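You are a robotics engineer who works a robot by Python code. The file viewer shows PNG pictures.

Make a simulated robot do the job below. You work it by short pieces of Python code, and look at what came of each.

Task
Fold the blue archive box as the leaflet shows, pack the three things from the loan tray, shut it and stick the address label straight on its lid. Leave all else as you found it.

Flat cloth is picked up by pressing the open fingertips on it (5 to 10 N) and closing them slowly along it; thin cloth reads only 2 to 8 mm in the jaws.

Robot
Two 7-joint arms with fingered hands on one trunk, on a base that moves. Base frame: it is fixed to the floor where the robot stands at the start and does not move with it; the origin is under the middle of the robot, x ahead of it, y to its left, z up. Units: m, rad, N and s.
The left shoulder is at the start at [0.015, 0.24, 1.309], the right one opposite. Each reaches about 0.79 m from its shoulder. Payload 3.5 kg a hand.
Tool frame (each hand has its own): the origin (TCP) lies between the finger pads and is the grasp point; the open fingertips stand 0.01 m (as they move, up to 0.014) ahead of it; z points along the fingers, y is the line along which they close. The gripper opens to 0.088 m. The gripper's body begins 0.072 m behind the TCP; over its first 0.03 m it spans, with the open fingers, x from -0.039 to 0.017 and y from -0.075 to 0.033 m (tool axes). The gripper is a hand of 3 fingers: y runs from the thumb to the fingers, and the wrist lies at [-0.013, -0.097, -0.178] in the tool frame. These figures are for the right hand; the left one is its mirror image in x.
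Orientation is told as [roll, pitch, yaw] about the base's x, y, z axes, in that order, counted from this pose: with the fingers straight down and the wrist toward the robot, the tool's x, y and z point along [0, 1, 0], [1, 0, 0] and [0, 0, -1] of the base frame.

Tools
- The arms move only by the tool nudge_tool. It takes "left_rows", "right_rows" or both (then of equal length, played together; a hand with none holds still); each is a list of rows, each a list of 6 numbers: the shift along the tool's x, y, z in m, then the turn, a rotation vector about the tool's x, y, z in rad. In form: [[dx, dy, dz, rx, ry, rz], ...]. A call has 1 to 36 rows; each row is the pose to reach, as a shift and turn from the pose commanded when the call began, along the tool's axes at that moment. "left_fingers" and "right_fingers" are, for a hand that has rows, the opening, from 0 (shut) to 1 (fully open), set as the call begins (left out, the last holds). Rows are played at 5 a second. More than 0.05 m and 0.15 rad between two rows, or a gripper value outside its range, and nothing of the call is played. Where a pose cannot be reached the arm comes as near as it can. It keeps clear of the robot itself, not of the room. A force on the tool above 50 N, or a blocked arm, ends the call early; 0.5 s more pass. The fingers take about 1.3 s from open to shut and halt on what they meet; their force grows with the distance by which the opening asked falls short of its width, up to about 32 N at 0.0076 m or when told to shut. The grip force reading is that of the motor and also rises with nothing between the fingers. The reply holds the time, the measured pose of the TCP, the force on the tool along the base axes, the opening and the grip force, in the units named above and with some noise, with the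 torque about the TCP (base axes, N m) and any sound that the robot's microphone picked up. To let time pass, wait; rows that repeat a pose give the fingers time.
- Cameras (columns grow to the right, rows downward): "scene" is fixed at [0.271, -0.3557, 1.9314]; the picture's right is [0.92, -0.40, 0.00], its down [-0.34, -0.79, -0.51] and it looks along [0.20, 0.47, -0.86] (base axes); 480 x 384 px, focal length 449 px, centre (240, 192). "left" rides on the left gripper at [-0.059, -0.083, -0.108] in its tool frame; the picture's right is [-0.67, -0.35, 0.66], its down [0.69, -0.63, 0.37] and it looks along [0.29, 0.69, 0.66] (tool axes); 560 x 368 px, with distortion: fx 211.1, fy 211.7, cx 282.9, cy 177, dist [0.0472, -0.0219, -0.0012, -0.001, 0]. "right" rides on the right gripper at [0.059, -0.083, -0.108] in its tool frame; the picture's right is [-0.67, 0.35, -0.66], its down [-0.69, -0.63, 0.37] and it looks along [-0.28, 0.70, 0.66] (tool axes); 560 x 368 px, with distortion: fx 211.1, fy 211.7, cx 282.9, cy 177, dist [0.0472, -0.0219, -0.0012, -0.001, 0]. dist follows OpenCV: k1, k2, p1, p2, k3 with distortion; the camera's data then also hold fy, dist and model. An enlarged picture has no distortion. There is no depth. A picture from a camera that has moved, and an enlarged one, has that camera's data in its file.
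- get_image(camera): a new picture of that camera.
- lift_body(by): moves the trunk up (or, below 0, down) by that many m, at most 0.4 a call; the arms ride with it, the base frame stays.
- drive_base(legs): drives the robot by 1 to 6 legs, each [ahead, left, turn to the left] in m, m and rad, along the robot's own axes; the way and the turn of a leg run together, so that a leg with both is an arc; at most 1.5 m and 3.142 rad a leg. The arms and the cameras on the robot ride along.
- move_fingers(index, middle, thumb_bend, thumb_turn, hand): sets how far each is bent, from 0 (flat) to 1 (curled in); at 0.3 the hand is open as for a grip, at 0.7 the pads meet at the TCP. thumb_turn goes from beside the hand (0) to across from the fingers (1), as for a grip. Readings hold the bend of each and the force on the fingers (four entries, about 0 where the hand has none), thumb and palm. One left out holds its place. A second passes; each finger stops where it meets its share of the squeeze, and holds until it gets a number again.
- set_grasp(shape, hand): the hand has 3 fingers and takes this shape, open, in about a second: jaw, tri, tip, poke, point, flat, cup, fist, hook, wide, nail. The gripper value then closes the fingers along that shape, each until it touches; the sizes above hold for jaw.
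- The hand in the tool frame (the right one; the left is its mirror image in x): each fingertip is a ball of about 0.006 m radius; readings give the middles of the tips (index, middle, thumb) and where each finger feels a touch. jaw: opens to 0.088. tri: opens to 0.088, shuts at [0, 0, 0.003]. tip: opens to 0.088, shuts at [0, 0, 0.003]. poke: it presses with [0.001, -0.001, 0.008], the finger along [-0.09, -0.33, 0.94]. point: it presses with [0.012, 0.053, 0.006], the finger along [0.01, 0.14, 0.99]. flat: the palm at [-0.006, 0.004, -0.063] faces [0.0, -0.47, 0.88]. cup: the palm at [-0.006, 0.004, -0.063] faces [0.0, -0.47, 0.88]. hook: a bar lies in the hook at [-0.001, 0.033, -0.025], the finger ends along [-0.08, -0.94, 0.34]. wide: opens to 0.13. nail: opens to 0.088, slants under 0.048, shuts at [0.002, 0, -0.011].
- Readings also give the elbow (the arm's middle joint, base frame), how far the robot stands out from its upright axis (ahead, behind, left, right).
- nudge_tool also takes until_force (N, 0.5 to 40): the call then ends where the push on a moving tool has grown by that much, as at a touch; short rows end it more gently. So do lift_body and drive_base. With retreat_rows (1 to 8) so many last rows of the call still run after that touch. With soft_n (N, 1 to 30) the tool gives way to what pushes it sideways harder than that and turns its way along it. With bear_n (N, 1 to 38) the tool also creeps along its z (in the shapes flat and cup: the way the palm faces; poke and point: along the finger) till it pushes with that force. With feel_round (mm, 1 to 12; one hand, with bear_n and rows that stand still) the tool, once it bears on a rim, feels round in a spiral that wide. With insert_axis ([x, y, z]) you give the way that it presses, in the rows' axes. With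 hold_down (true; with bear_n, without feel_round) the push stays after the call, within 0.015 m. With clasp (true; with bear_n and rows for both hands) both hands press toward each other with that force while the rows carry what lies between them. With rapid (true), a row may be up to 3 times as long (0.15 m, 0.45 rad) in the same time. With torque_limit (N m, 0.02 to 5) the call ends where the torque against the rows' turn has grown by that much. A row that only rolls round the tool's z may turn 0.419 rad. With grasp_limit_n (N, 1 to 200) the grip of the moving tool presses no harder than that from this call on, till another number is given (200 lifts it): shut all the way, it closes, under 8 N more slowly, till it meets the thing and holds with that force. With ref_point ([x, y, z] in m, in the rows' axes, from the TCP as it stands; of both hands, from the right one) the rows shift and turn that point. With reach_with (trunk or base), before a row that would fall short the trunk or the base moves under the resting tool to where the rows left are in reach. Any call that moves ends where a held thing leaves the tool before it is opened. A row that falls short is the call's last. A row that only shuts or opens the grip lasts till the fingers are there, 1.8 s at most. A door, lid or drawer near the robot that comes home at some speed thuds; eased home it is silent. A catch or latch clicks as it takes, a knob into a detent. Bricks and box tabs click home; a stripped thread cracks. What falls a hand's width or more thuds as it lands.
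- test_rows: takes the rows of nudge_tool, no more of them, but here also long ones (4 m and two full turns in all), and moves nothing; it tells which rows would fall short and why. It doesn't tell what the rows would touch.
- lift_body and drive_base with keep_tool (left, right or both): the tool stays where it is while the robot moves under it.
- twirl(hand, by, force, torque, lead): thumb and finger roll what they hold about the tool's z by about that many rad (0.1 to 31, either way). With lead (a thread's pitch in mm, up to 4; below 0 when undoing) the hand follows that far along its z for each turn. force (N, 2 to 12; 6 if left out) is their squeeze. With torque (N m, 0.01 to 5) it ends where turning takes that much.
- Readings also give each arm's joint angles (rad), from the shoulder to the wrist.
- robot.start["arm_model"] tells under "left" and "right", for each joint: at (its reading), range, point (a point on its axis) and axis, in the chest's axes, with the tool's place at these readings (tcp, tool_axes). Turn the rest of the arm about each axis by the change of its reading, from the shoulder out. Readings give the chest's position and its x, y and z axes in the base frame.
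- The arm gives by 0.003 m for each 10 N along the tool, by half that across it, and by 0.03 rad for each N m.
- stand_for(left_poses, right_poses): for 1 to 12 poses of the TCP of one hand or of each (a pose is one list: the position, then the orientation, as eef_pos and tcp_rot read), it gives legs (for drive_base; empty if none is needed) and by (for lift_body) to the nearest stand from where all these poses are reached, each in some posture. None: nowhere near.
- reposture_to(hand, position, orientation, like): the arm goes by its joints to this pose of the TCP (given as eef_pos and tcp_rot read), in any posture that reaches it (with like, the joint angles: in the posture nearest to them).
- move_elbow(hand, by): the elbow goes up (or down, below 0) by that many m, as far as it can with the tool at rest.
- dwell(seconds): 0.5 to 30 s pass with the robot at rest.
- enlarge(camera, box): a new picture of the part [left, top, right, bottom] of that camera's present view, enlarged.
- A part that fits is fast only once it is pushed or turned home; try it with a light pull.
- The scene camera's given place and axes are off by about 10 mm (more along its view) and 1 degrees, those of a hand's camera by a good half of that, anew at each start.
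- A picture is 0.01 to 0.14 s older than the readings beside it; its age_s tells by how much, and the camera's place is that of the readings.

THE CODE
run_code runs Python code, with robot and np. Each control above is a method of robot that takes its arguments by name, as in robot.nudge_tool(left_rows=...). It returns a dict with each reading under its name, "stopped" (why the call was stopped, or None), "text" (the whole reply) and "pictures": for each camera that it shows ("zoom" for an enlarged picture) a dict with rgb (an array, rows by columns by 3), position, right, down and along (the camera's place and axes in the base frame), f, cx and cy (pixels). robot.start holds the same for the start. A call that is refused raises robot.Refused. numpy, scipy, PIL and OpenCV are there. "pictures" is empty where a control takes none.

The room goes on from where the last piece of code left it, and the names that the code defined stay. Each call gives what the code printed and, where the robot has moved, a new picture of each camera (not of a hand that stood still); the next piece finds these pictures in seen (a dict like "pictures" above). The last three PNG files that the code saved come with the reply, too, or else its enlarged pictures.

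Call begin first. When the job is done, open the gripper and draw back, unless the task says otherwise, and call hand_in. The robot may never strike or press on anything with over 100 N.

Request:
begin()

```text
The code runs in /workdir/runs/start0.
time: 0.0
left_eef_pos: [0.3929, 0.3996, 1.1205]
left_tcp_rot: [0.0, 0.0, 0.002]
left_ft_force: [-0.3, 0.1, -0.6]
left_moment: [-0.01, 0.04, 0.03]
left_width: 0.0878
left_grasp_force: 0.0
left_shape: jaw
left_bend: [0.3, 0.3, 0.3, 0.97]
left_finger forces: [0.0, 0.0, 0.0, 0.0, 0.1, 0.0]
left_fingertips: [[-0.0051, 0.0489, 0.0023], [0.0091, 0.0497, 0.0028], [-0.0001, -0.0496, 0.0018]]
left_joint angles: [-0.002, 1.33, 0.133, 2.155, 1.52, -1.478, 0.997]
left_elbow: [0.0426, 0.5339, 1.2414]
right_eef_pos: [0.4547, -0.3944, 1.1544]
right_tcp_rot: [-0.001, 0.001, -0.001]
right_ft_force: [-0.2, 0.2, -0.8]
right_moment: [0.0, 0.0, -0.02]
right_width: 0.0875
right_grasp_force: 0.1
right_shape: jaw
right_bend: [0.3, 0.3, 0.3, 0.97]
right_finger forces: [0.0, 0.0, 0.0, 0.0, 0.0, 0.0]
right_fingertips: [[0.0048, 0.049, 0.0018], [-0.0094, 0.0496, 0.0034], [0.0001, -0.0501, 0.0009]]
right_joint angles: [0.419, 1.443, -0.241, 1.967, 1.593, -1.414, 0.997]
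right_elbow: [0.1011, -0.5309, 1.2883]
trunk travel left (down, up): [-0.383, 0.072]
robot x, y, heading: [0.0029, 0.0014, -0.002]
stands out: [0.518, 0.23, 0.606, 0.599]
chest position: [-0.0232, -0.0006, 1.3097]
chest axes: [[0.9999, 0.0, -0.0161], [0.0, 1.0, 0.0], [0.0161, 0.0, 0.9999]]
at 0 s; pictures: scene, right, left
```

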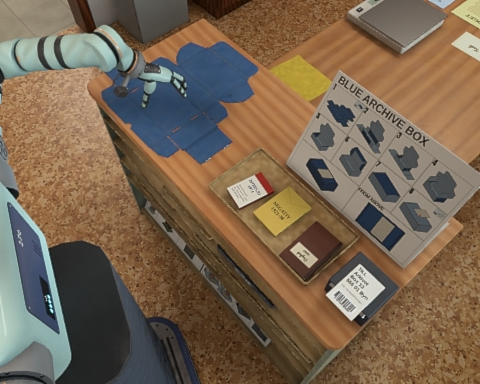

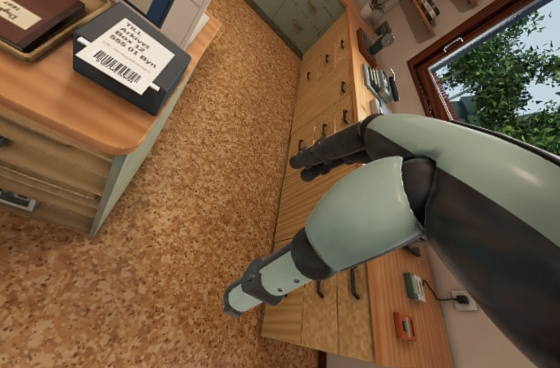

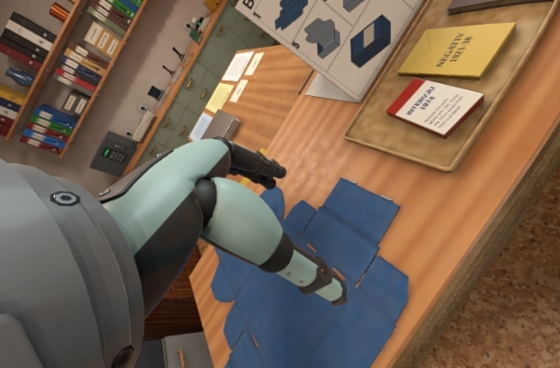

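```python
from PIL import Image
import cv2, time
def save(p,name,scale=1):
    im=Image.fromarray(np.asarray(p['rgb']).astype(np.uint8))
    if scale!=1: im=im.resize((int(im.width*scale),int(im.height*scale)),Image.LANCZOS)
    im.save(name)
r=robot.enlarge(camera='scene',box=[280,60,480,270]); p=r['pictures']['zoom']; print(p['rgb'].shape,{k:v for k,v in p.items() if k!='rgb'}); save(p,'a.png',2)
r=robot.enlarge(camera='scene',box=[90,20,270,180]); save(r['pictures']['zoom'],'b.png',2)
r=robot.enlarge(camera='scene',box=[200,140,410,340]); save(r['pictures']['zoom'],'c.png',2)
print(robot.start.keys()); print(robot.start['arm_model'])
```

```text
(384, 480, 3) {'position': array([ 0.271 , -0.3557,  1.9314]), 'right': array([ 0.918 , -0.3965,  0.    ]), 'down': array([-0.3413, -0.7902, -0.5091]), 'along': array([ 0.2019,  0.4673, -0.8607]), 'f': 820.9, 'cx': 41.1, 'cy': 241.4, 'age_s': 0.038}
dict_keys(['stopped', 'text', 'time', 'left_eef_pos', 'left_tcp_rot', 'left_ft_force', 'left_moment', 'left_width', 'left_grasp_force', 'left_shape', 'left_bend', 'left_finger forces', 'left_fingertips', 'left_joint angles', 'left_elbow', 'right_eef_pos', 'right_tcp_rot', 'right_ft_force', 'right_moment', 'right_width', 'right_grasp_force', 'right_shape', 'right_bend', 'right_finger forces', 'right_fingertips', 'right_joint angles', 'right_elbow', 'trunk travel left (down, up)', 'robot x, y, heading', 'stands out', 'chest position', 'chest axes', 'pictures', 'arm_model'])
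{'left': {'at': [-0.0014, 1.33046, 0.1323, 2.15583, 1.51966, -1.47812, 0.99623], 'range': [[-1.15192, 2.96706], [-0.40143, 2.56563], [-2.56563, 2.56563], [0.03491, 2.51327], [-2.86234, 2.86234], [-2.86234, 2.86234], [-3.00197, 3.00197]], 'point': [[0.0385, 0.173, 0.0012], [0.0385, 0.2404, 0.0012], [0.0384, 0.3281, -0.0203], [0.067, 0.5338, -0.0668], [0.1584, 0.511, -0.0487], [0.3191, 0.4119, -0.0024], [0.3528, 0.4119, -0.0458]], 'axis': [[0.0003, -0.9553, -0.2956], [1.0, 0.0004, -0.0002], [0.0004, -0.9713, 0.2379], [0.1319, -0.2358, -0.9628], [-0.8266, 0.5099, -0.2381], [-0.8807, -0.4708, -0.0513], [-0.6139, 0.0, 0.7894]], 'slides': [False, False, False, False, False, False, False], 'tcp': [0.4187, 0.3992, -0.1787], 'tool_axes': [[-0.0002, 1.0, -0.0002], [0.9999, 0.0002, 0.0152], [0.0152, -0.0002, -0.9999]]}, 'right': {'at': [0.41888, 1.44304, -0.24068, 1.96681, 1.59261, -1.41284, 0.99711], 'range': [[-1.15192, 2.96706], [-0.40143, 2.56563], [-2.56563, 2.56563], [0.03491, 2.51327], [-2.86234, 2.86234], [-2.86234, 2.86234], [-3.00197, 3.00197]], 'point': [[0.0385, -0.1731, 0.0012], [0.0466, -0.2399, 0.0028], [0.0619, -0.3286, -0.0056], [0.1256, -0.531, -0.0206], [0.2173, -0.508, -0.0045], [0.3796, -0.407, 0.0312], [0.4134, -0.407, -0.0122]], 'axis': [[-0.0003, -0.9554, 0.2955], [-0.9131, -0.1202, -0.3895], [0.1688, -0.9813, -0.093], [-0.1427, -0.1176, 0.9827], [0.8346, 0.5193, 0.1834], [0.8807, -0.4708, 0.0523], [0.6146, -0.0004, -0.7888]], 'slides': [False, False, False, False, False, False, False], 'tcp': [0.4793, -0.3944, -0.1451], 'tool_axes': [[0.0009, 1.0, 0.0003], [0.9999, -0.0009, 0.0161], [0.0161, 0.0003, -0.9999]]}}
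at 0 s; pictures: a.png, b.png, c.png
```

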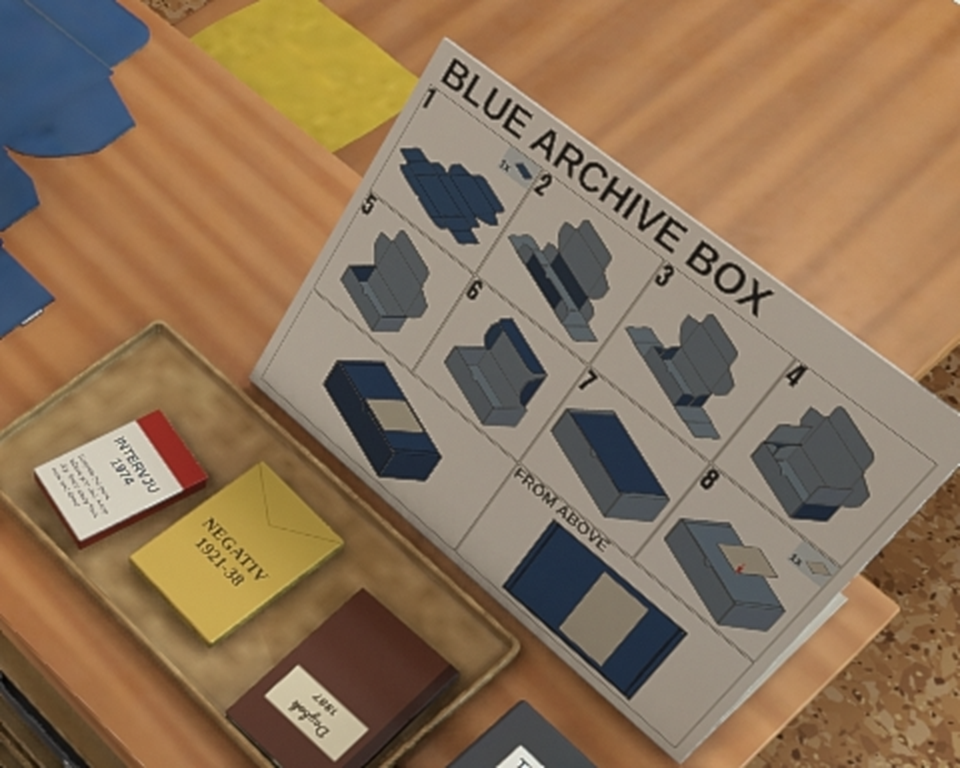

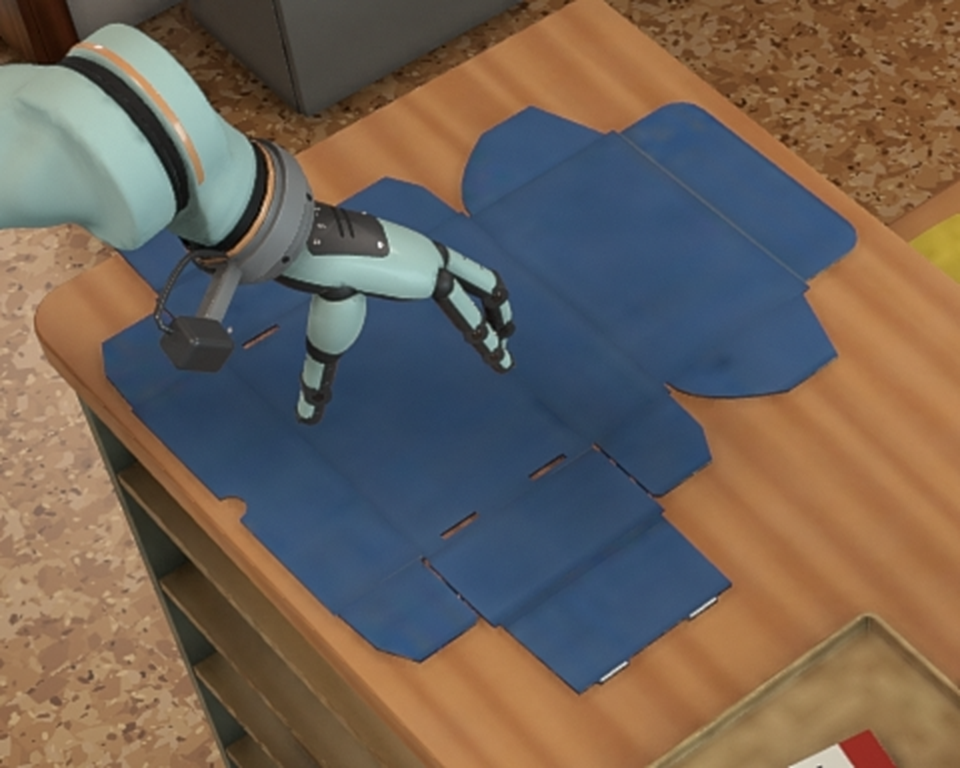

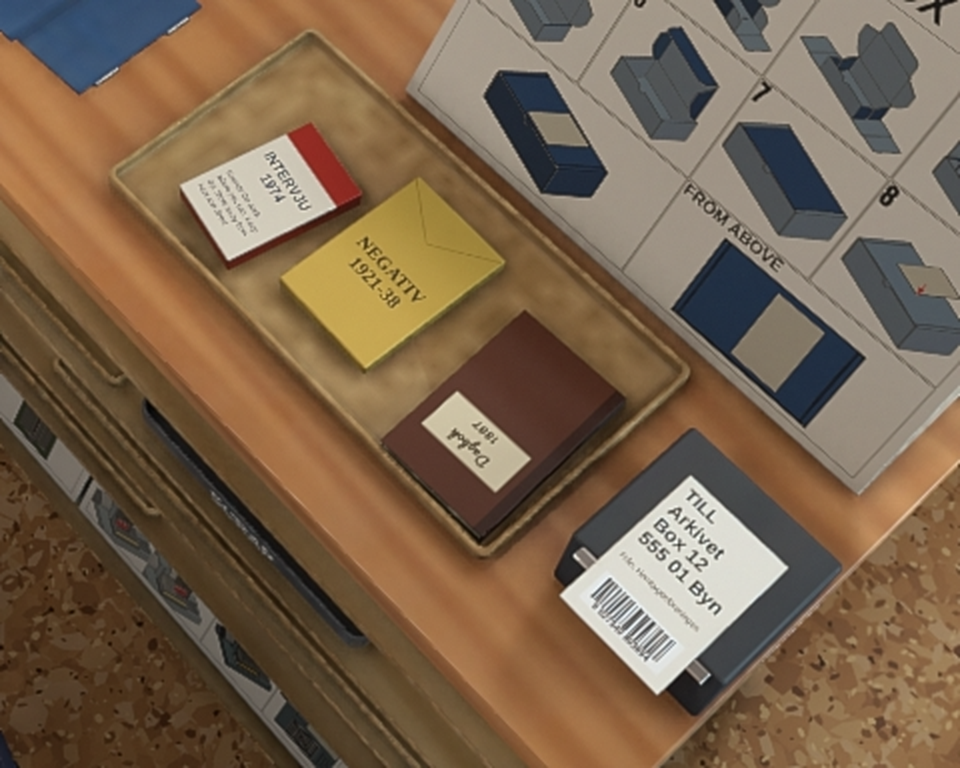

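```python
def zoom(cam,box):
    return robot.enlarge(camera=cam,box=box)['pictures']['zoom']
save(zoom('scene',[318,88,398,152]),'a.png',2)
save(zoom('scene',[375,120,465,210]),'b.png',2)
save(zoom('scene',[300,115,390,195]),'c.png',2)
```

```text
at 0 s; pictures: a.png, b.png, c.png
```

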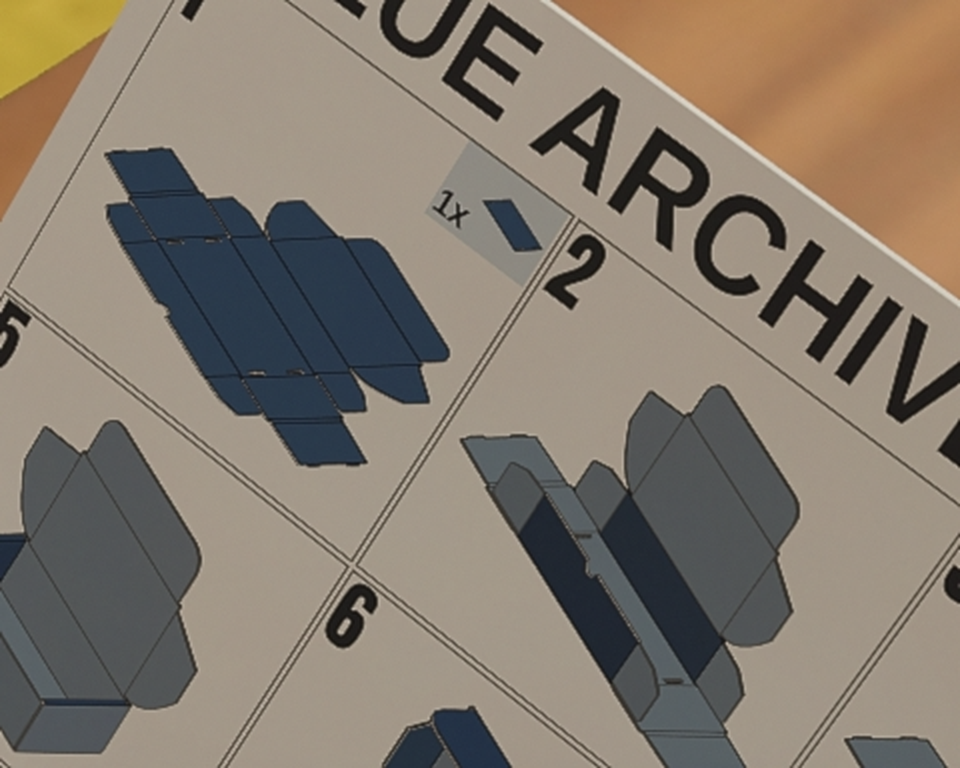

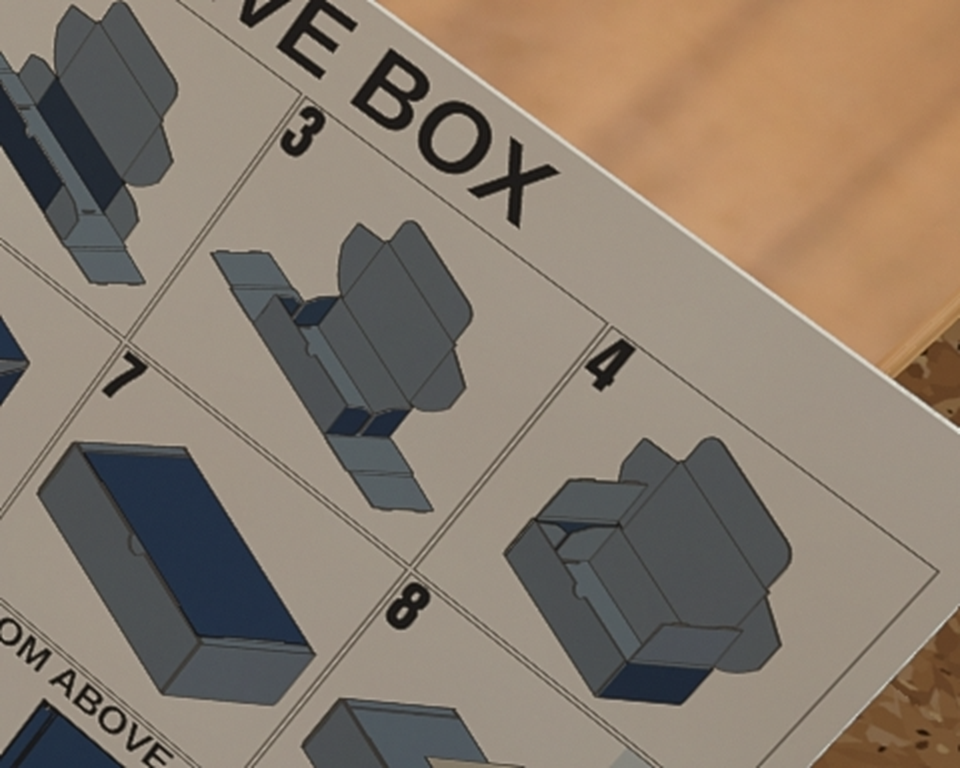

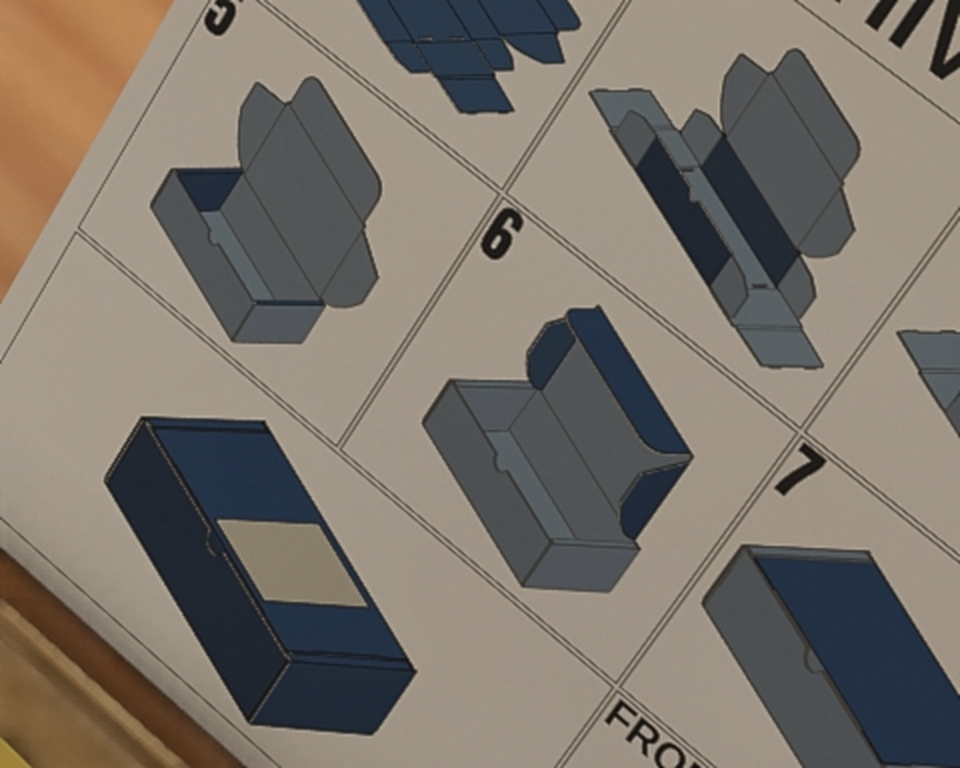

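```python
lib = r'''
import numpy as np, cv2, time
from PIL import Image, ImageDraw
from scipy.spatial.transform import Rotation as Rot, Slerp
np.set_printoptions(precision=4,suppress=True,linewidth=160)
R0=np.array([[0,1,0],[1,0,0],[0,0,-1.]])
def rpy2R(r): return Rot.from_euler('xyz',r).as_matrix()@R0
def R2rpy(R): return Rot.from_matrix(R@R0.T).as_euler('xyz')
def Rx(a): return Rot.from_euler('x',a,degrees=True).as_matrix()
def Ry(a): return Rot.from_euler('y',a,degrees=True).as_matrix()
def Rz(a): return Rot.from_euler('z',a,degrees=True).as_matrix()
A=lambda *a: np.array(a,float)
def unit(v): v=np.asarray(v,float); return v/np.linalg.norm(v)
def save(p,name,scale=1):
    a=p['rgb'] if isinstance(p,dict) else p
    im=Image.fromarray(np.asarray(a).astype(np.uint8))
    if scale!=1: im=im.resize((int(im.width*scale),int(im.height*scale)),Image.LANCZOS)
    im.save(name)
def zoom(cam,box): return robot.enlarge(camera=cam,box=[int(b) for b in box])['pictures']['zoom']
def pic(cam): return robot.get_image(camera=cam)['pictures'][cam]
def camK(p):
    K=np.array([[p['f'],0,p['cx']],[0,p.get('fy',p['f']),p['cy']],[0,0,1.]])
    d=np.array(p.get('dist',[0,0,0,0,0]),float)
    Rc=np.array([p['right'],p['down'],p['along']],float)
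    u,s,vt=np.linalg.svd(Rc); Rc=u@vt
    return K,d,Rc,np.array(p['position'],float)
def ray(p,uv):
    K,d,Rc,c=camK(p)
    xy=cv2.undistortPoints(np.array([[uv]],float),K,d)[0,0]
    return c,unit(Rc.T@np.array([xy[0],xy[1],1]))
def onz(p,uv,z):
    c,v=ray(p,uv); return c+v*(z-c[2])/v[2]
def proj(p,X):
    K,d,Rc,c=camK(p); X=np.atleast_2d(np.array(X,float))
    Y=(X-c)@Rc.T
    x=Y[:,0]/Y[:,2]; y=Y[:,1]/Y[:,2]; r2=x*x+y*y
    k=1+d[0]*r2+d[1]*r2*r2
    xd=x*k+2*d[2]*x*y+d[3]*(r2+2*x*x); yd=y*k+d[2]*(r2+2*y*y)+2*d[3]*x*y
    uv=np.stack([K[0,0]*xd+K[0,2],K[1,1]*yd+K[1,2]],1)
    bad=(Y[:,2]<=0.005)|((r2>3.2)&(abs(d[0])>0))
    uv[bad]=-1e4
    return uv
def tri(obs):
    M=np.zeros((3,3)); b=np.zeros(3); rs=[]
    for p,uv in obs:
        c,v=ray(p,uv); P=np.eye(3)-np.outer(v,v); M+=P; b+=P@c; rs.append((c,P))
    X=np.linalg.solve(M,b)
    return X,[float(np.linalg.norm(P@(X-c))) for c,P in rs]
def topview(p,z,x0,x1,y0,y1,res=0.001,grid=0.05):
    # picture: up = +x, left = +y
    xs=np.arange(x1,x0,-res); ys=np.arange(y1,y0,-res)
    Y,X=np.meshgrid(ys,xs)
    uv=proj(p,np.stack([X.ravel(),Y.ravel(),np.full(X.size,z)],1)).astype(np.float32)
    im=cv2.remap(np.asarray(p['rgb']).astype(np.uint8),uv[:,0].reshape(X.shape),uv[:,1].reshape(X.shape),cv2.INTER_CUBIC)
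    im=np.ascontiguousarray(im)
    if grid:
        ov=im.copy()
        for x in np.arange(np.ceil(x0/grid)*grid,x1,grid):
            r=int(round((x1-x)/res)); cv2.line(ov,(0,r),(im.shape[1],r),(255,255,0),1)
        for y in np.arange(np.ceil(y0/grid)*grid,y1,grid):
            c=int(round((y1-y)/res)); cv2.line(ov,(c,0),(c,im.shape[0]),(255,255,0),1)
        im=cv2.addWeighted(ov,0.3,im,0.7,0)
        for x in np.arange(np.ceil(x0/grid)*grid,x1,grid):
            r=int(round((x1-x)/res)); cv2.putText(im,'%.2f'%x,(2,r-2),0,0.4,(255,255,255),1)
        for y in np.arange(np.ceil(y0/grid)*grid,y1,grid):
            c=int(round((y1-y)/res)); cv2.putText(im,'%.2f'%y,(c+2,12),0,0.4,(255,255,255),1)
    return im
'''
open('/workdir/lib1.py','w').write(lib); exec(lib)
S=dict(robot.start)
save(zoom('scene',[350,180,450,260]),'a.png',2)
save(zoom('scene',[160,100,240,170]),'b.png',2)
p=zoom('left',[200,150,440,368]); save(p,'c.png',2)
print({k:v for k,v in robot.start['pictures']['left'].items() if k!='rgb'})
```

```text
{'position': array([0.3097, 0.3403, 1.2283]), 'right': array([-0.3518, -0.6694, -0.6544]), 'down': array([-0.6301,  0.6863, -0.3634]), 'along': array([ 0.6924,  0.2844, -0.6632]), 'f': 211.1, 'cx': 282.9, 'cy': 177.0, 'fy': 211.7, 'dist': array([ 0.0472, -0.0219, -0.0012, -0.001 ,  0.    ]), 'model': 'radial', 'age_s': 0.038}
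at 0 s; pictures: a.png, b.png, c.png
```

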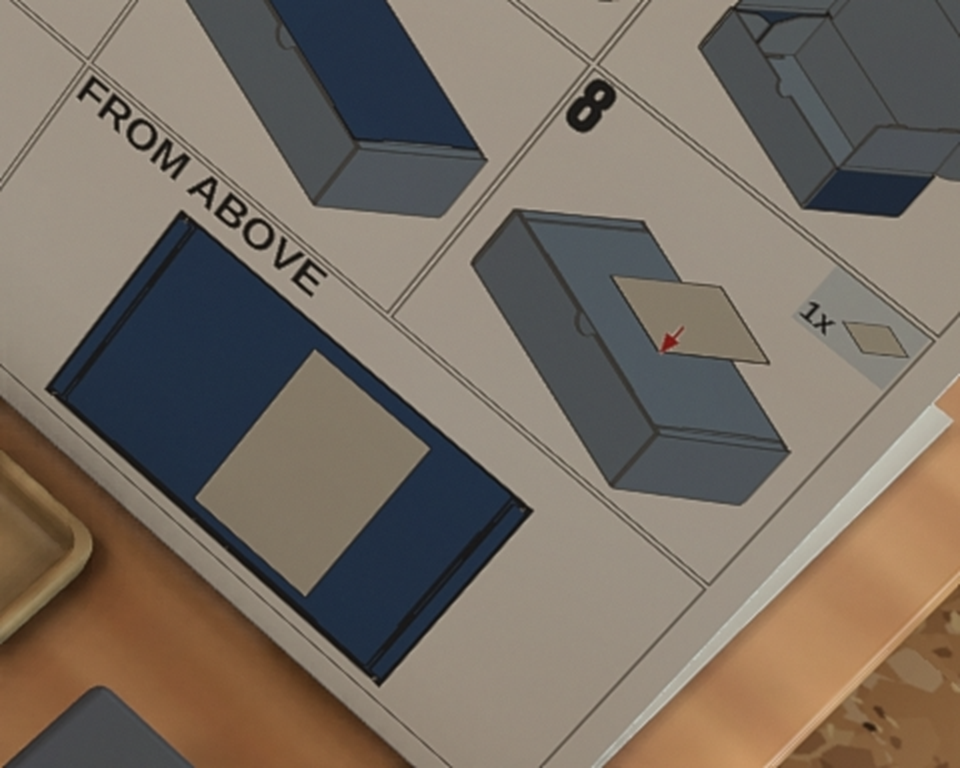

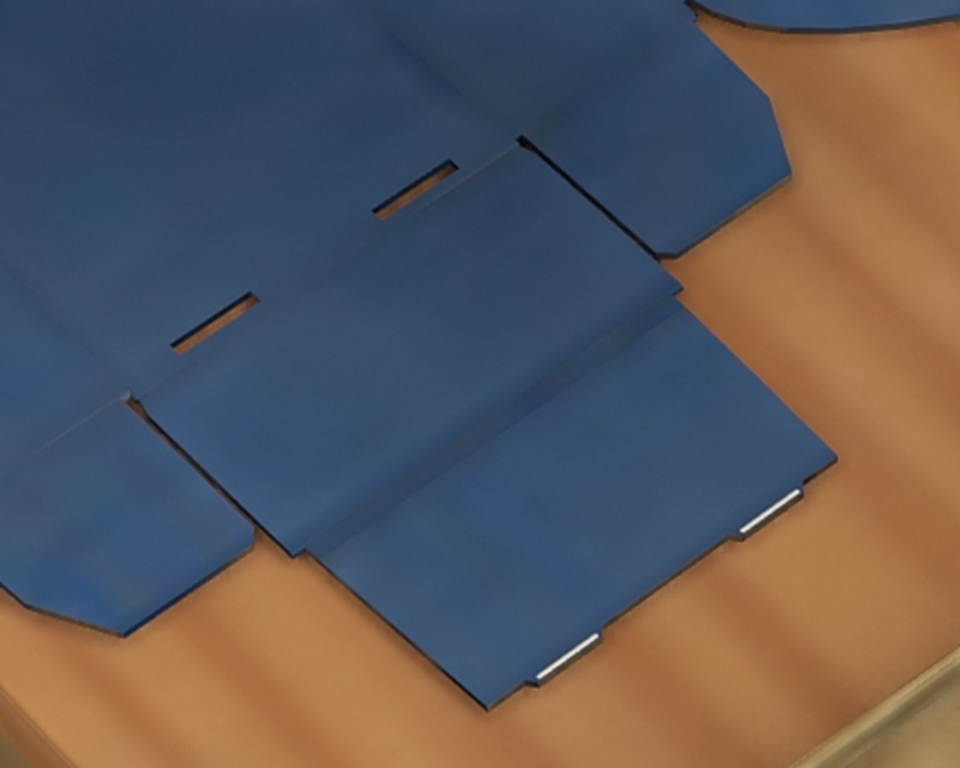

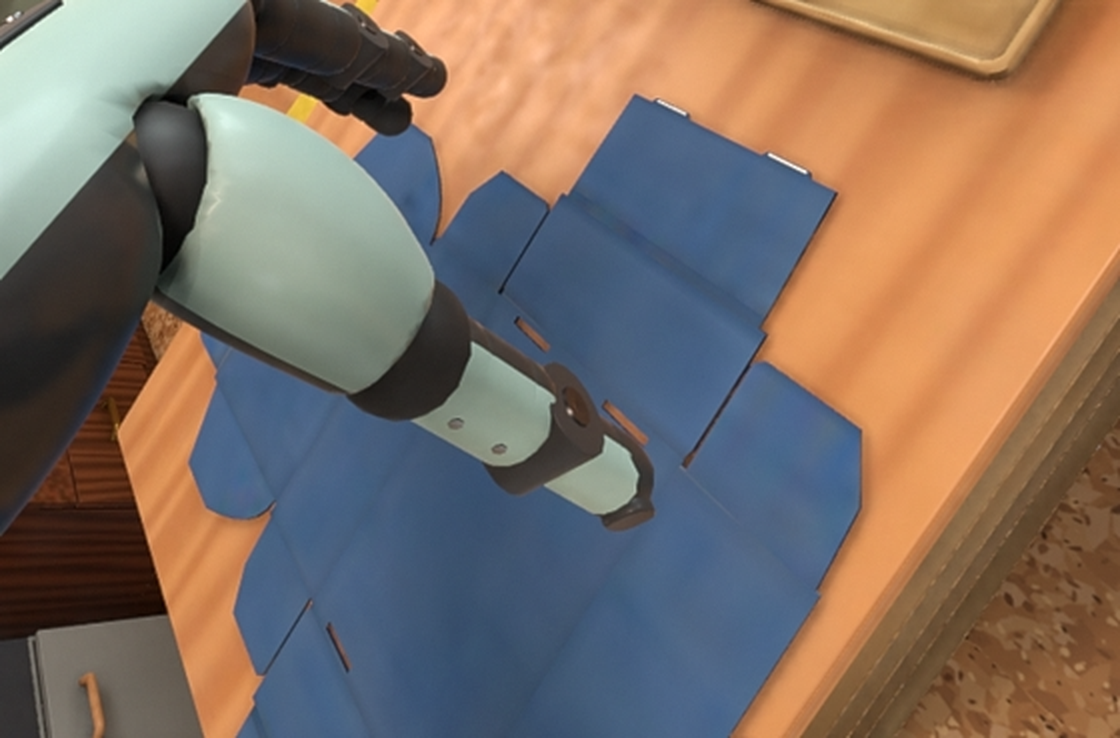

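```python
ps=zoom('scene',[160,100,240,170]); pl=zoom('left',[200,150,440,368])
for a,b in [((836,459),(636,95)),((487,707),(836,193)),((682,290),(564,195)),((294,556),(767,335)),((520,138),(502,291)),((128,398),(684,467)),((790,173),(503,172)),((124,634),(862,430))]:
    print(tri([(ps,np.array(a)/2),(pl,np.array(b)/2)]))
```

```text
(array([0.5656, 0.3855, 0.8683]), [0.0028891132894895066, 0.0028891132894895235])
(array([0.4494, 0.3448, 0.8735]), [0.003323134618289792, 0.0033231346182897047])
(array([0.5501, 0.4575, 0.8647]), [0.0031866396633291375, 0.0031866396633293157])
(array([0.4192, 0.4096, 0.8738]), [0.0037635051317685274, 0.003763505131768487])
(array([0.5282, 0.524 , 0.8661]), [0.003650841654637455, 0.003650841654637343])
(array([0.3957, 0.4765, 0.8739]), [0.0038952110575364244, 0.0038952110575364786])
(array([0.5938, 0.4839, 0.8649]), [0.002937237474736452, 0.0029372374747365054])
(array([0.3695, 0.4013, 0.8783]), [0.003663611760234642, 0.0036636117602347105])
at 0 s; pictures: 011_zoom.png, 012_zoom.png
```

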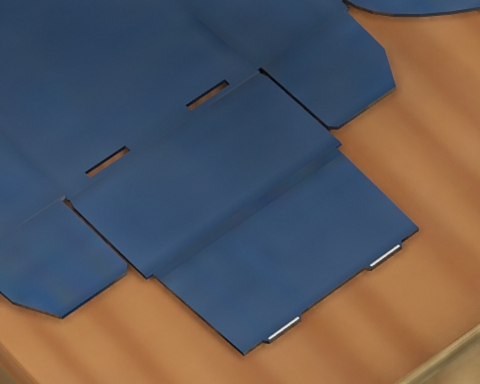

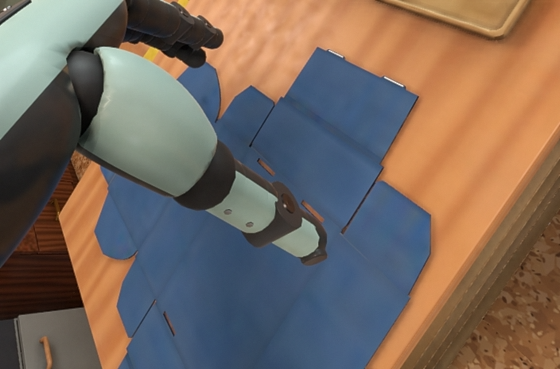

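```python
p=pic('scene')
im=topview(p,0.868,0.1,1.15,-0.4,1.05,res=0.0013,grid=0.1); save(im,'a.png')
```

```text
at 0 s; pictures: a.png
```

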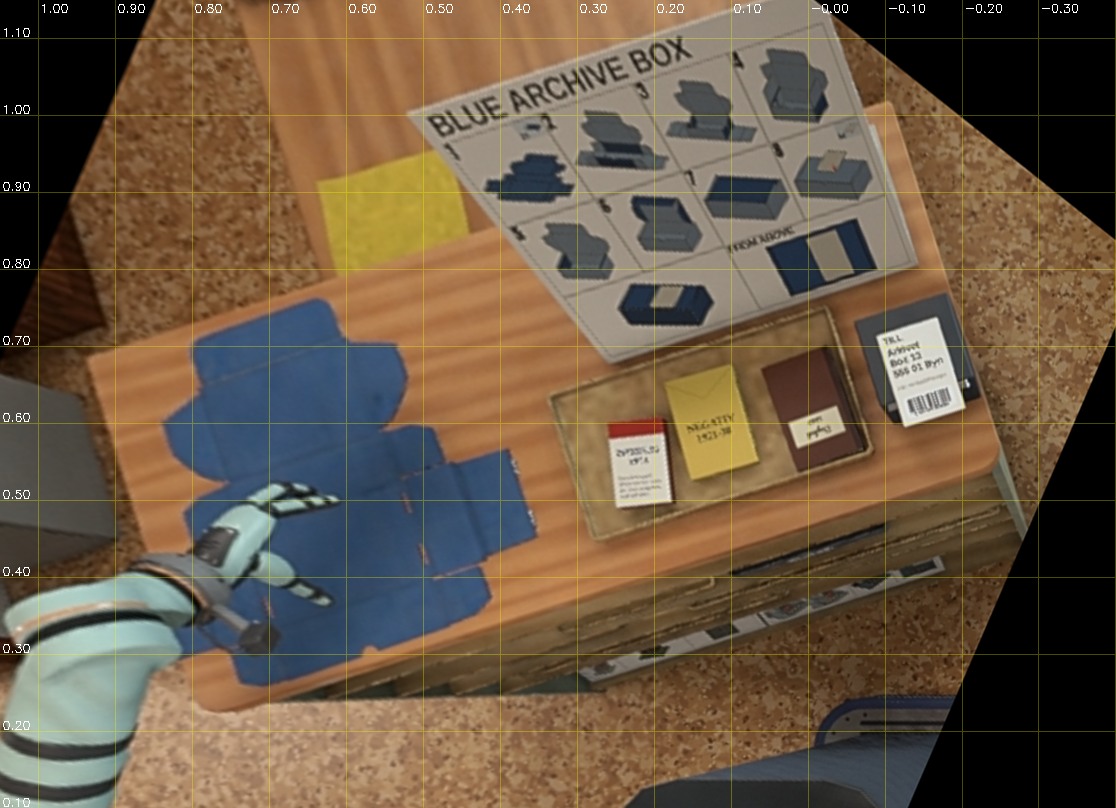

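```python
lib2 = r'''
TH=18.4
RW=Rz(TH)   # work frame -> base
def w2b(p): return RW@np.asarray(p,float)
def b2w(p): return RW.T@np.asarray(p,float)
CAL={'scene':(np.zeros(3),np.zeros(3)),'left':(np.zeros(3),np.zeros(3)),'right':(np.zeros(3),np.zeros(3))}
def wp(p,cam):
    q=dict(p); q['cam']=cam
    for k in ('position','right','down','along'): q[k]=b2w(p[k])
    q['raw']={k:q[k].copy() for k in ('position','right','down','along')}
    return recal(q)
def recal(q):
    dt,dr=CAL[q['cam']]; r=q['raw']
    Rc=np.array([r['right'],r['down'],r['along']]); u,s,vt=np.linalg.svd(Rc); Rc=u@vt
    q['position']=r['position']+Rc.T@dt
    Rn=Rot.from_rotvec(dr).as_matrix()@Rc
    q['right'],q['down'],q['along']=Rn
    return q
def zoom(cam,box): return wp(robot.enlarge(camera=cam,box=[int(b) for b in box])['pictures']['zoom'],cam)
def pic(cam):
    r=robot.get_image(camera=cam); return wp(r['pictures'][cam],cam)
def upd(r):
    for k,v in r.items():
        if k not in ('pictures',): S[k]=v
    return r
def pose(h):
    return b2w(S[h+'_eef_pos']), RW.T@rpy2R(S[h+'_tcp_rot'])
def force(h): return b2w(S[h+'_ft_force'])
def tips(h):
    p,R=pose(h); return np.array([p+R@np.array(t) for t in S[h+'_fingertips']])
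def st(h=None):
    for hh in ([h] if h else ['left','right']):
        p,R=pose(hh)
        print(hh,'p',p,'rpy',np.round(np.degrees(R2rpy(R)),1),'F',np.round(force(hh),1),'w',S[hh+'_width'],'g',S[hh+'_grasp_force'],'ff',S[hh+'_finger forces'])
def ori(roll=0,pitch=0,yaw=0): return rpy2R(np.radians([roll,pitch,yaw]))
def relrow(p0,Ra,p,R):
    return [float(x) for x in np.r_[Ra.T@(p-p0),Rot.from_matrix(Ra.T@R).as_rotvec()]]
def interp(a,b,t):
    rv=Rot.from_matrix(a[1].T@b[1]).as_rotvec()
    return (a[0]+(b[0]-a[0])*t, a[1]@Rot.from_rotvec(rv*t).as_matrix())
def nseg(a,b,step,rstep):
    return max(1,int(np.ceil(max(np.linalg.norm(b[0]-a[0])/step, Rot.from_matrix(a[1].T@b[1]).magnitude()/rstep)-1e-6)))
def notes(r):
    t=r.get('text','')
    out=[l for l in t.split('\n') if l and not any(l.startswith(k) for k in ('time','left_','right_','trunk travel','robot x','stands out','chest'))]
    return ' | '.join(out)
def mv(L=None,R=None,step=0.03,rstep=0.12,lf=None,rf=None,hold=0,quiet=False,**kw):
    """L,R: lists of (p,Rot) waypoints in the work frame (same length if both)"""
    W={}
    for h,w in (('left',L),('right',R)):
        if w is None: continue
        if isinstance(w,tuple): w=[w]
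        cur=pose(h); ww=[cur]
        for a in w:
            ww.append((ww[-1][0] if a[0] is None else np.array(a[0],float), ww[-1][1] if a[1] is None else a[1]))
        W[h]=ww
    n=max(len(w) for w in W.values())
    for h in W:
        while len(W[h])<n: W[h].append(W[h][-1])
    path={h:[] for h in W}
    for i in range(n-1):
        k=max(nseg(W[h][i],W[h][i+1],step,rstep) for h in W)
        for h in W:
            path[h]+=[interp(W[h][i],W[h][i+1],(j+1)/k) for j in range(k)]
    for h in W: path[h]+=[path[h][-1]]*hold
    N=len(next(iter(path.values()))); ref={h:W[h][0] for h in W}
    nch=int(np.ceil(N/36)); sz=int(np.ceil(N/nch))
    for c in range(0,N,sz):
        a=dict(kw)
        for h in W:
            a[h+'_rows']=[relrow(*ref[h],*q) for q in path[h][c:c+sz]]
            ref[h]=path[h][c:c+sz][-1]
        if c==0:
            if lf is not None: a['left_fingers']=float(lf)
            if rf is not None: a['right_fingers']=float(rf)
        r=upd(robot.nudge_tool(**a))
        nt=notes(r)
        if nt and not quiet: print('  >',nt[:400])
        if r['stopped']: break
    if not quiet:
        for h in W:
            e=np.linalg.norm(pose(h)[0]-path[h][-1][0]); er=np.degrees(Rot.from_matrix(pose(h)[1].T@path[h][-1][1]).magnitude())
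            if e>0.003 or er>2: print('  ',h,'off target by %.4f m %.1f deg'%(e,er))
    return r
def mh(h,w,f=None,**kw):
    return mv(L=w,lf=f,**kw) if h=='left' else mv(R=w,rf=f,**kw)
def test(h,w):
    if isinstance(w,tuple): w=[w]
    c=pose(h); r=robot.test_rows(**{h+'_rows':[relrow(*c,np.array(q[0],float),q[1]) for q in w]})
    return r['text']
def shape(h,s): return upd(robot.set_grasp(shape=s,hand=h))
def base():
    x,y,a=S['robot x, y, heading']; return b2w([x,y,0])[:2],np.degrees(a)-TH
'''
open('/workdir/lib2.py','w').write(lib2); exec(lib2)
r=upd(robot.drive_base(legs=[[0,0,np.radians(TH)],[0.03,0.41,0]])); print(r['text']); print(base()); st()
```

```text
time: 3.8
left_eef_pos: [0.1482, 0.9017, 1.1227]
left_tcp_rot: [0.001, 0.002, 0.315]
left_ft_force: [-0.8, -0.1, 0.1]
left_moment: [0.02, -0.03, 0.02]
left_width: 0.0878
left_grasp_force: 0.2
left_shape: jaw
left_bend: [0.3, 0.3, 0.3, 0.97]
left_finger forces: [0.0, 0.0, 0.1, 0.1, 0.0, 0.0]
left_fingertips: [[-0.0051, 0.0489, 0.0023], [0.0091, 0.0497, 0.0028], [-0.0001, -0.0496, 0.0018]]
left_joint angles: [-0.005, 1.332, 0.136, 2.157, 1.522, -1.478, 0.995]
left_elbow: [-0.2279, 0.9223, 1.2416]
right_eef_pos: [0.4549, 0.166, 1.1547]
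right_tcp_rot: [0.0, 0.0, 0.315]
right_ft_force: [0.2, -0.4, 0.9]
right_moment: [0.0, 0.02, 0.0]
right_width: 0.0876
right_grasp_force: 0.0
right_shape: jaw
right_bend: [0.3, 0.3, 0.3, 0.97]
right_finger forces: [0.0, 0.1, 0.0, 0.0, 0.0, 0.1]
right_fingertips: [[0.0048, 0.049, 0.0018], [-0.0094, 0.0496, 0.0034], [0.0001, -0.0501, 0.0009]]
right_joint angles: [0.419, 1.443, -0.241, 1.967, 1.593, -1.414, 0.998]
right_elbow: [0.1624, -0.0731, 1.2889]
trunk travel left (down, up): [-0.383, 0.072]
robot x, y, heading: [-0.0979, 0.4019, 0.314]
stands out: [0.518, 0.265, 0.603, 0.602]
chest position: [-0.1226, 0.3918, 1.3082]
chest axes: [[0.9503, 0.3109, -0.0159], [-0.3109, 0.9504, 0.0024], [0.0159, 0.0027, 0.9999]]
(array([0.034 , 0.4123]), np.float64(-0.40912523289214775))
left p [0.4252 0.8088 1.1227] rpy [ 0.1  0.1 -0.4] F [-0.8  0.2  0.1] w 0.0878 g 0.2 ff [0.0, 0.0, 0.1, 0.1, 0.0, 0.0]
right p [0.484  0.0139 1.1547] rpy [ 0.   0.  -0.4] F [ 0.1 -0.4  0.9] w 0.0876 g 0.0 ff [0.0, 0.1, 0.0, 0.0, 0.0, 0.1]
at 4 s; pictures: scene, right, left
```

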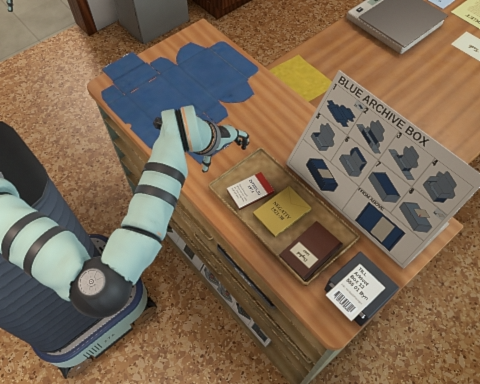

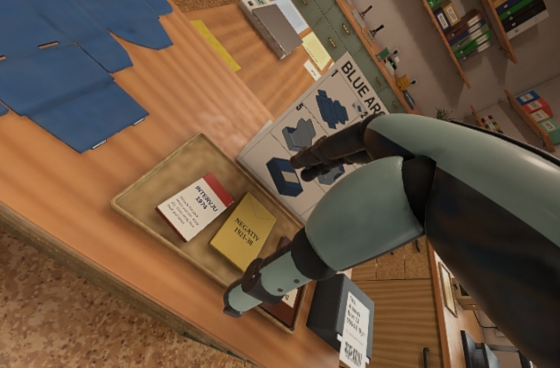

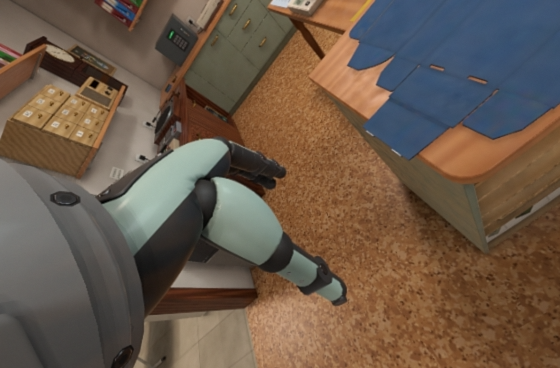

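```python
views=[]
def snap(cam):
    time.sleep(0.3); p=pic(cam); views.append(p); return p
snap('left');snap('right');snap('scene')
for p,o in [((0.50,0.2,1.08),(0,0,20)),((0.52,0.32,1.06),(0,0,0)),((0.60,0.36,1.08),(0,15,30)),((0.50,0.30,1.10),(20,10,50)),((0.50,0.15,1.05),(-10,0,-10)),((0.45,0.0,1.10),(0,-15,10)),((0.42,-0.08,1.12),(0,0,0))]:
    mv(R=(p,ori(*o)),step=0.04); snap('right')
snap('scene')
for p,o in [((0.50,0.62,1.08),(0,0,-20)),((0.52,0.52,1.06),(0,0,0)),((0.60,0.5,1.08),(0,15,-30)),((0.50,0.45,1.10),(-20,10,-50)),((0.52,0.35,1.08),(0,0,-30)),((0.45,0.7,1.10),(0,-15,-30)),((0.42,0.8,1.12),(0,0,0))]:
    mv(L=(p,ori(*o)),step=0.04); snap('left')
snap('scene')
rs=[v for v in views if v['cam']=='right']; ls=[v for v in views if v['cam']=='left']
def mont(l,n=3):
    l=[np.asarray(x['rgb'] if isinstance(x,dict) else x) for x in l]
    while len(l)%n: l.append(np.zeros_like(l[0]))
    return np.vstack([np.hstack(l[i:i+n]) for i in range(0,len(l),n)])
save(mont(rs),'a.png'); save(mont(ls),'b.png'); st()
```

```text
> right joints allow a turn about the tool's z of: [1.222, -2.269]
   right off target by 0.0047 m 0.4 deg
  > right joints allow a turn about the tool's z of: [0.698, -2.967]
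   right off target by 0.0033 m 0.3 deg
  > right joints allow a turn about the tool's z of: [1.396, -0.873]
  > right joints allow a turn about the tool's z of: [2.269, -1.222]
  > right joints allow a turn about the tool's z of: [0.524, -2.967]
  > right joints allow a turn about the tool's z of: [1.396, 0.0]
  > right joints allow a turn about the tool's z of: [2.094, -1.571]
   right off target by 0.0050 m 0.6 deg
  > left joints allow a turn about the tool's z of: [2.269, -1.222]
  > left joints allow a turn about the tool's z of: [2.967, -0.698]
  > left joints allow a turn about the tool's z of: [0.873, -1.571]
  > left joints allow a turn about the tool's z of: [1.396, -2.269]
   left off target by 0.0034 m 0.2 deg
  > left joints allow a turn about the tool's z of: [1.92, -1.222]
   left off target by 0.0038 m 0.2 deg
  > left joints allow a turn about the tool's z of: [4.538, -1.396]
   left off target by 0.0038 m 0.2 deg
  > left joints allow a turn about the tool's z of: [1.92, -1.222]
   left off target by 0.0030 m 0.4 deg
left p [0.4171 0.7994 1.1196] rpy [ 0.3 -0.1 -0.1] F [-0.  -0.1 -0.5] w 0.0877 g 0.1 ff [0.1, 0.1, 0.0, 0.0, 0.1, 0.0]
right p [ 0.4213 -0.0821  1.1224] rpy [ 0.3 -0.3  0.3] F [ 0.   0.  -0.7] w 0.0876 g 0.1 ff [0.0, 0.1, 0.1, 0.1, 0.0, 0.0]
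at 29 s; pictures: scene, right, left, a.png, b.png
```

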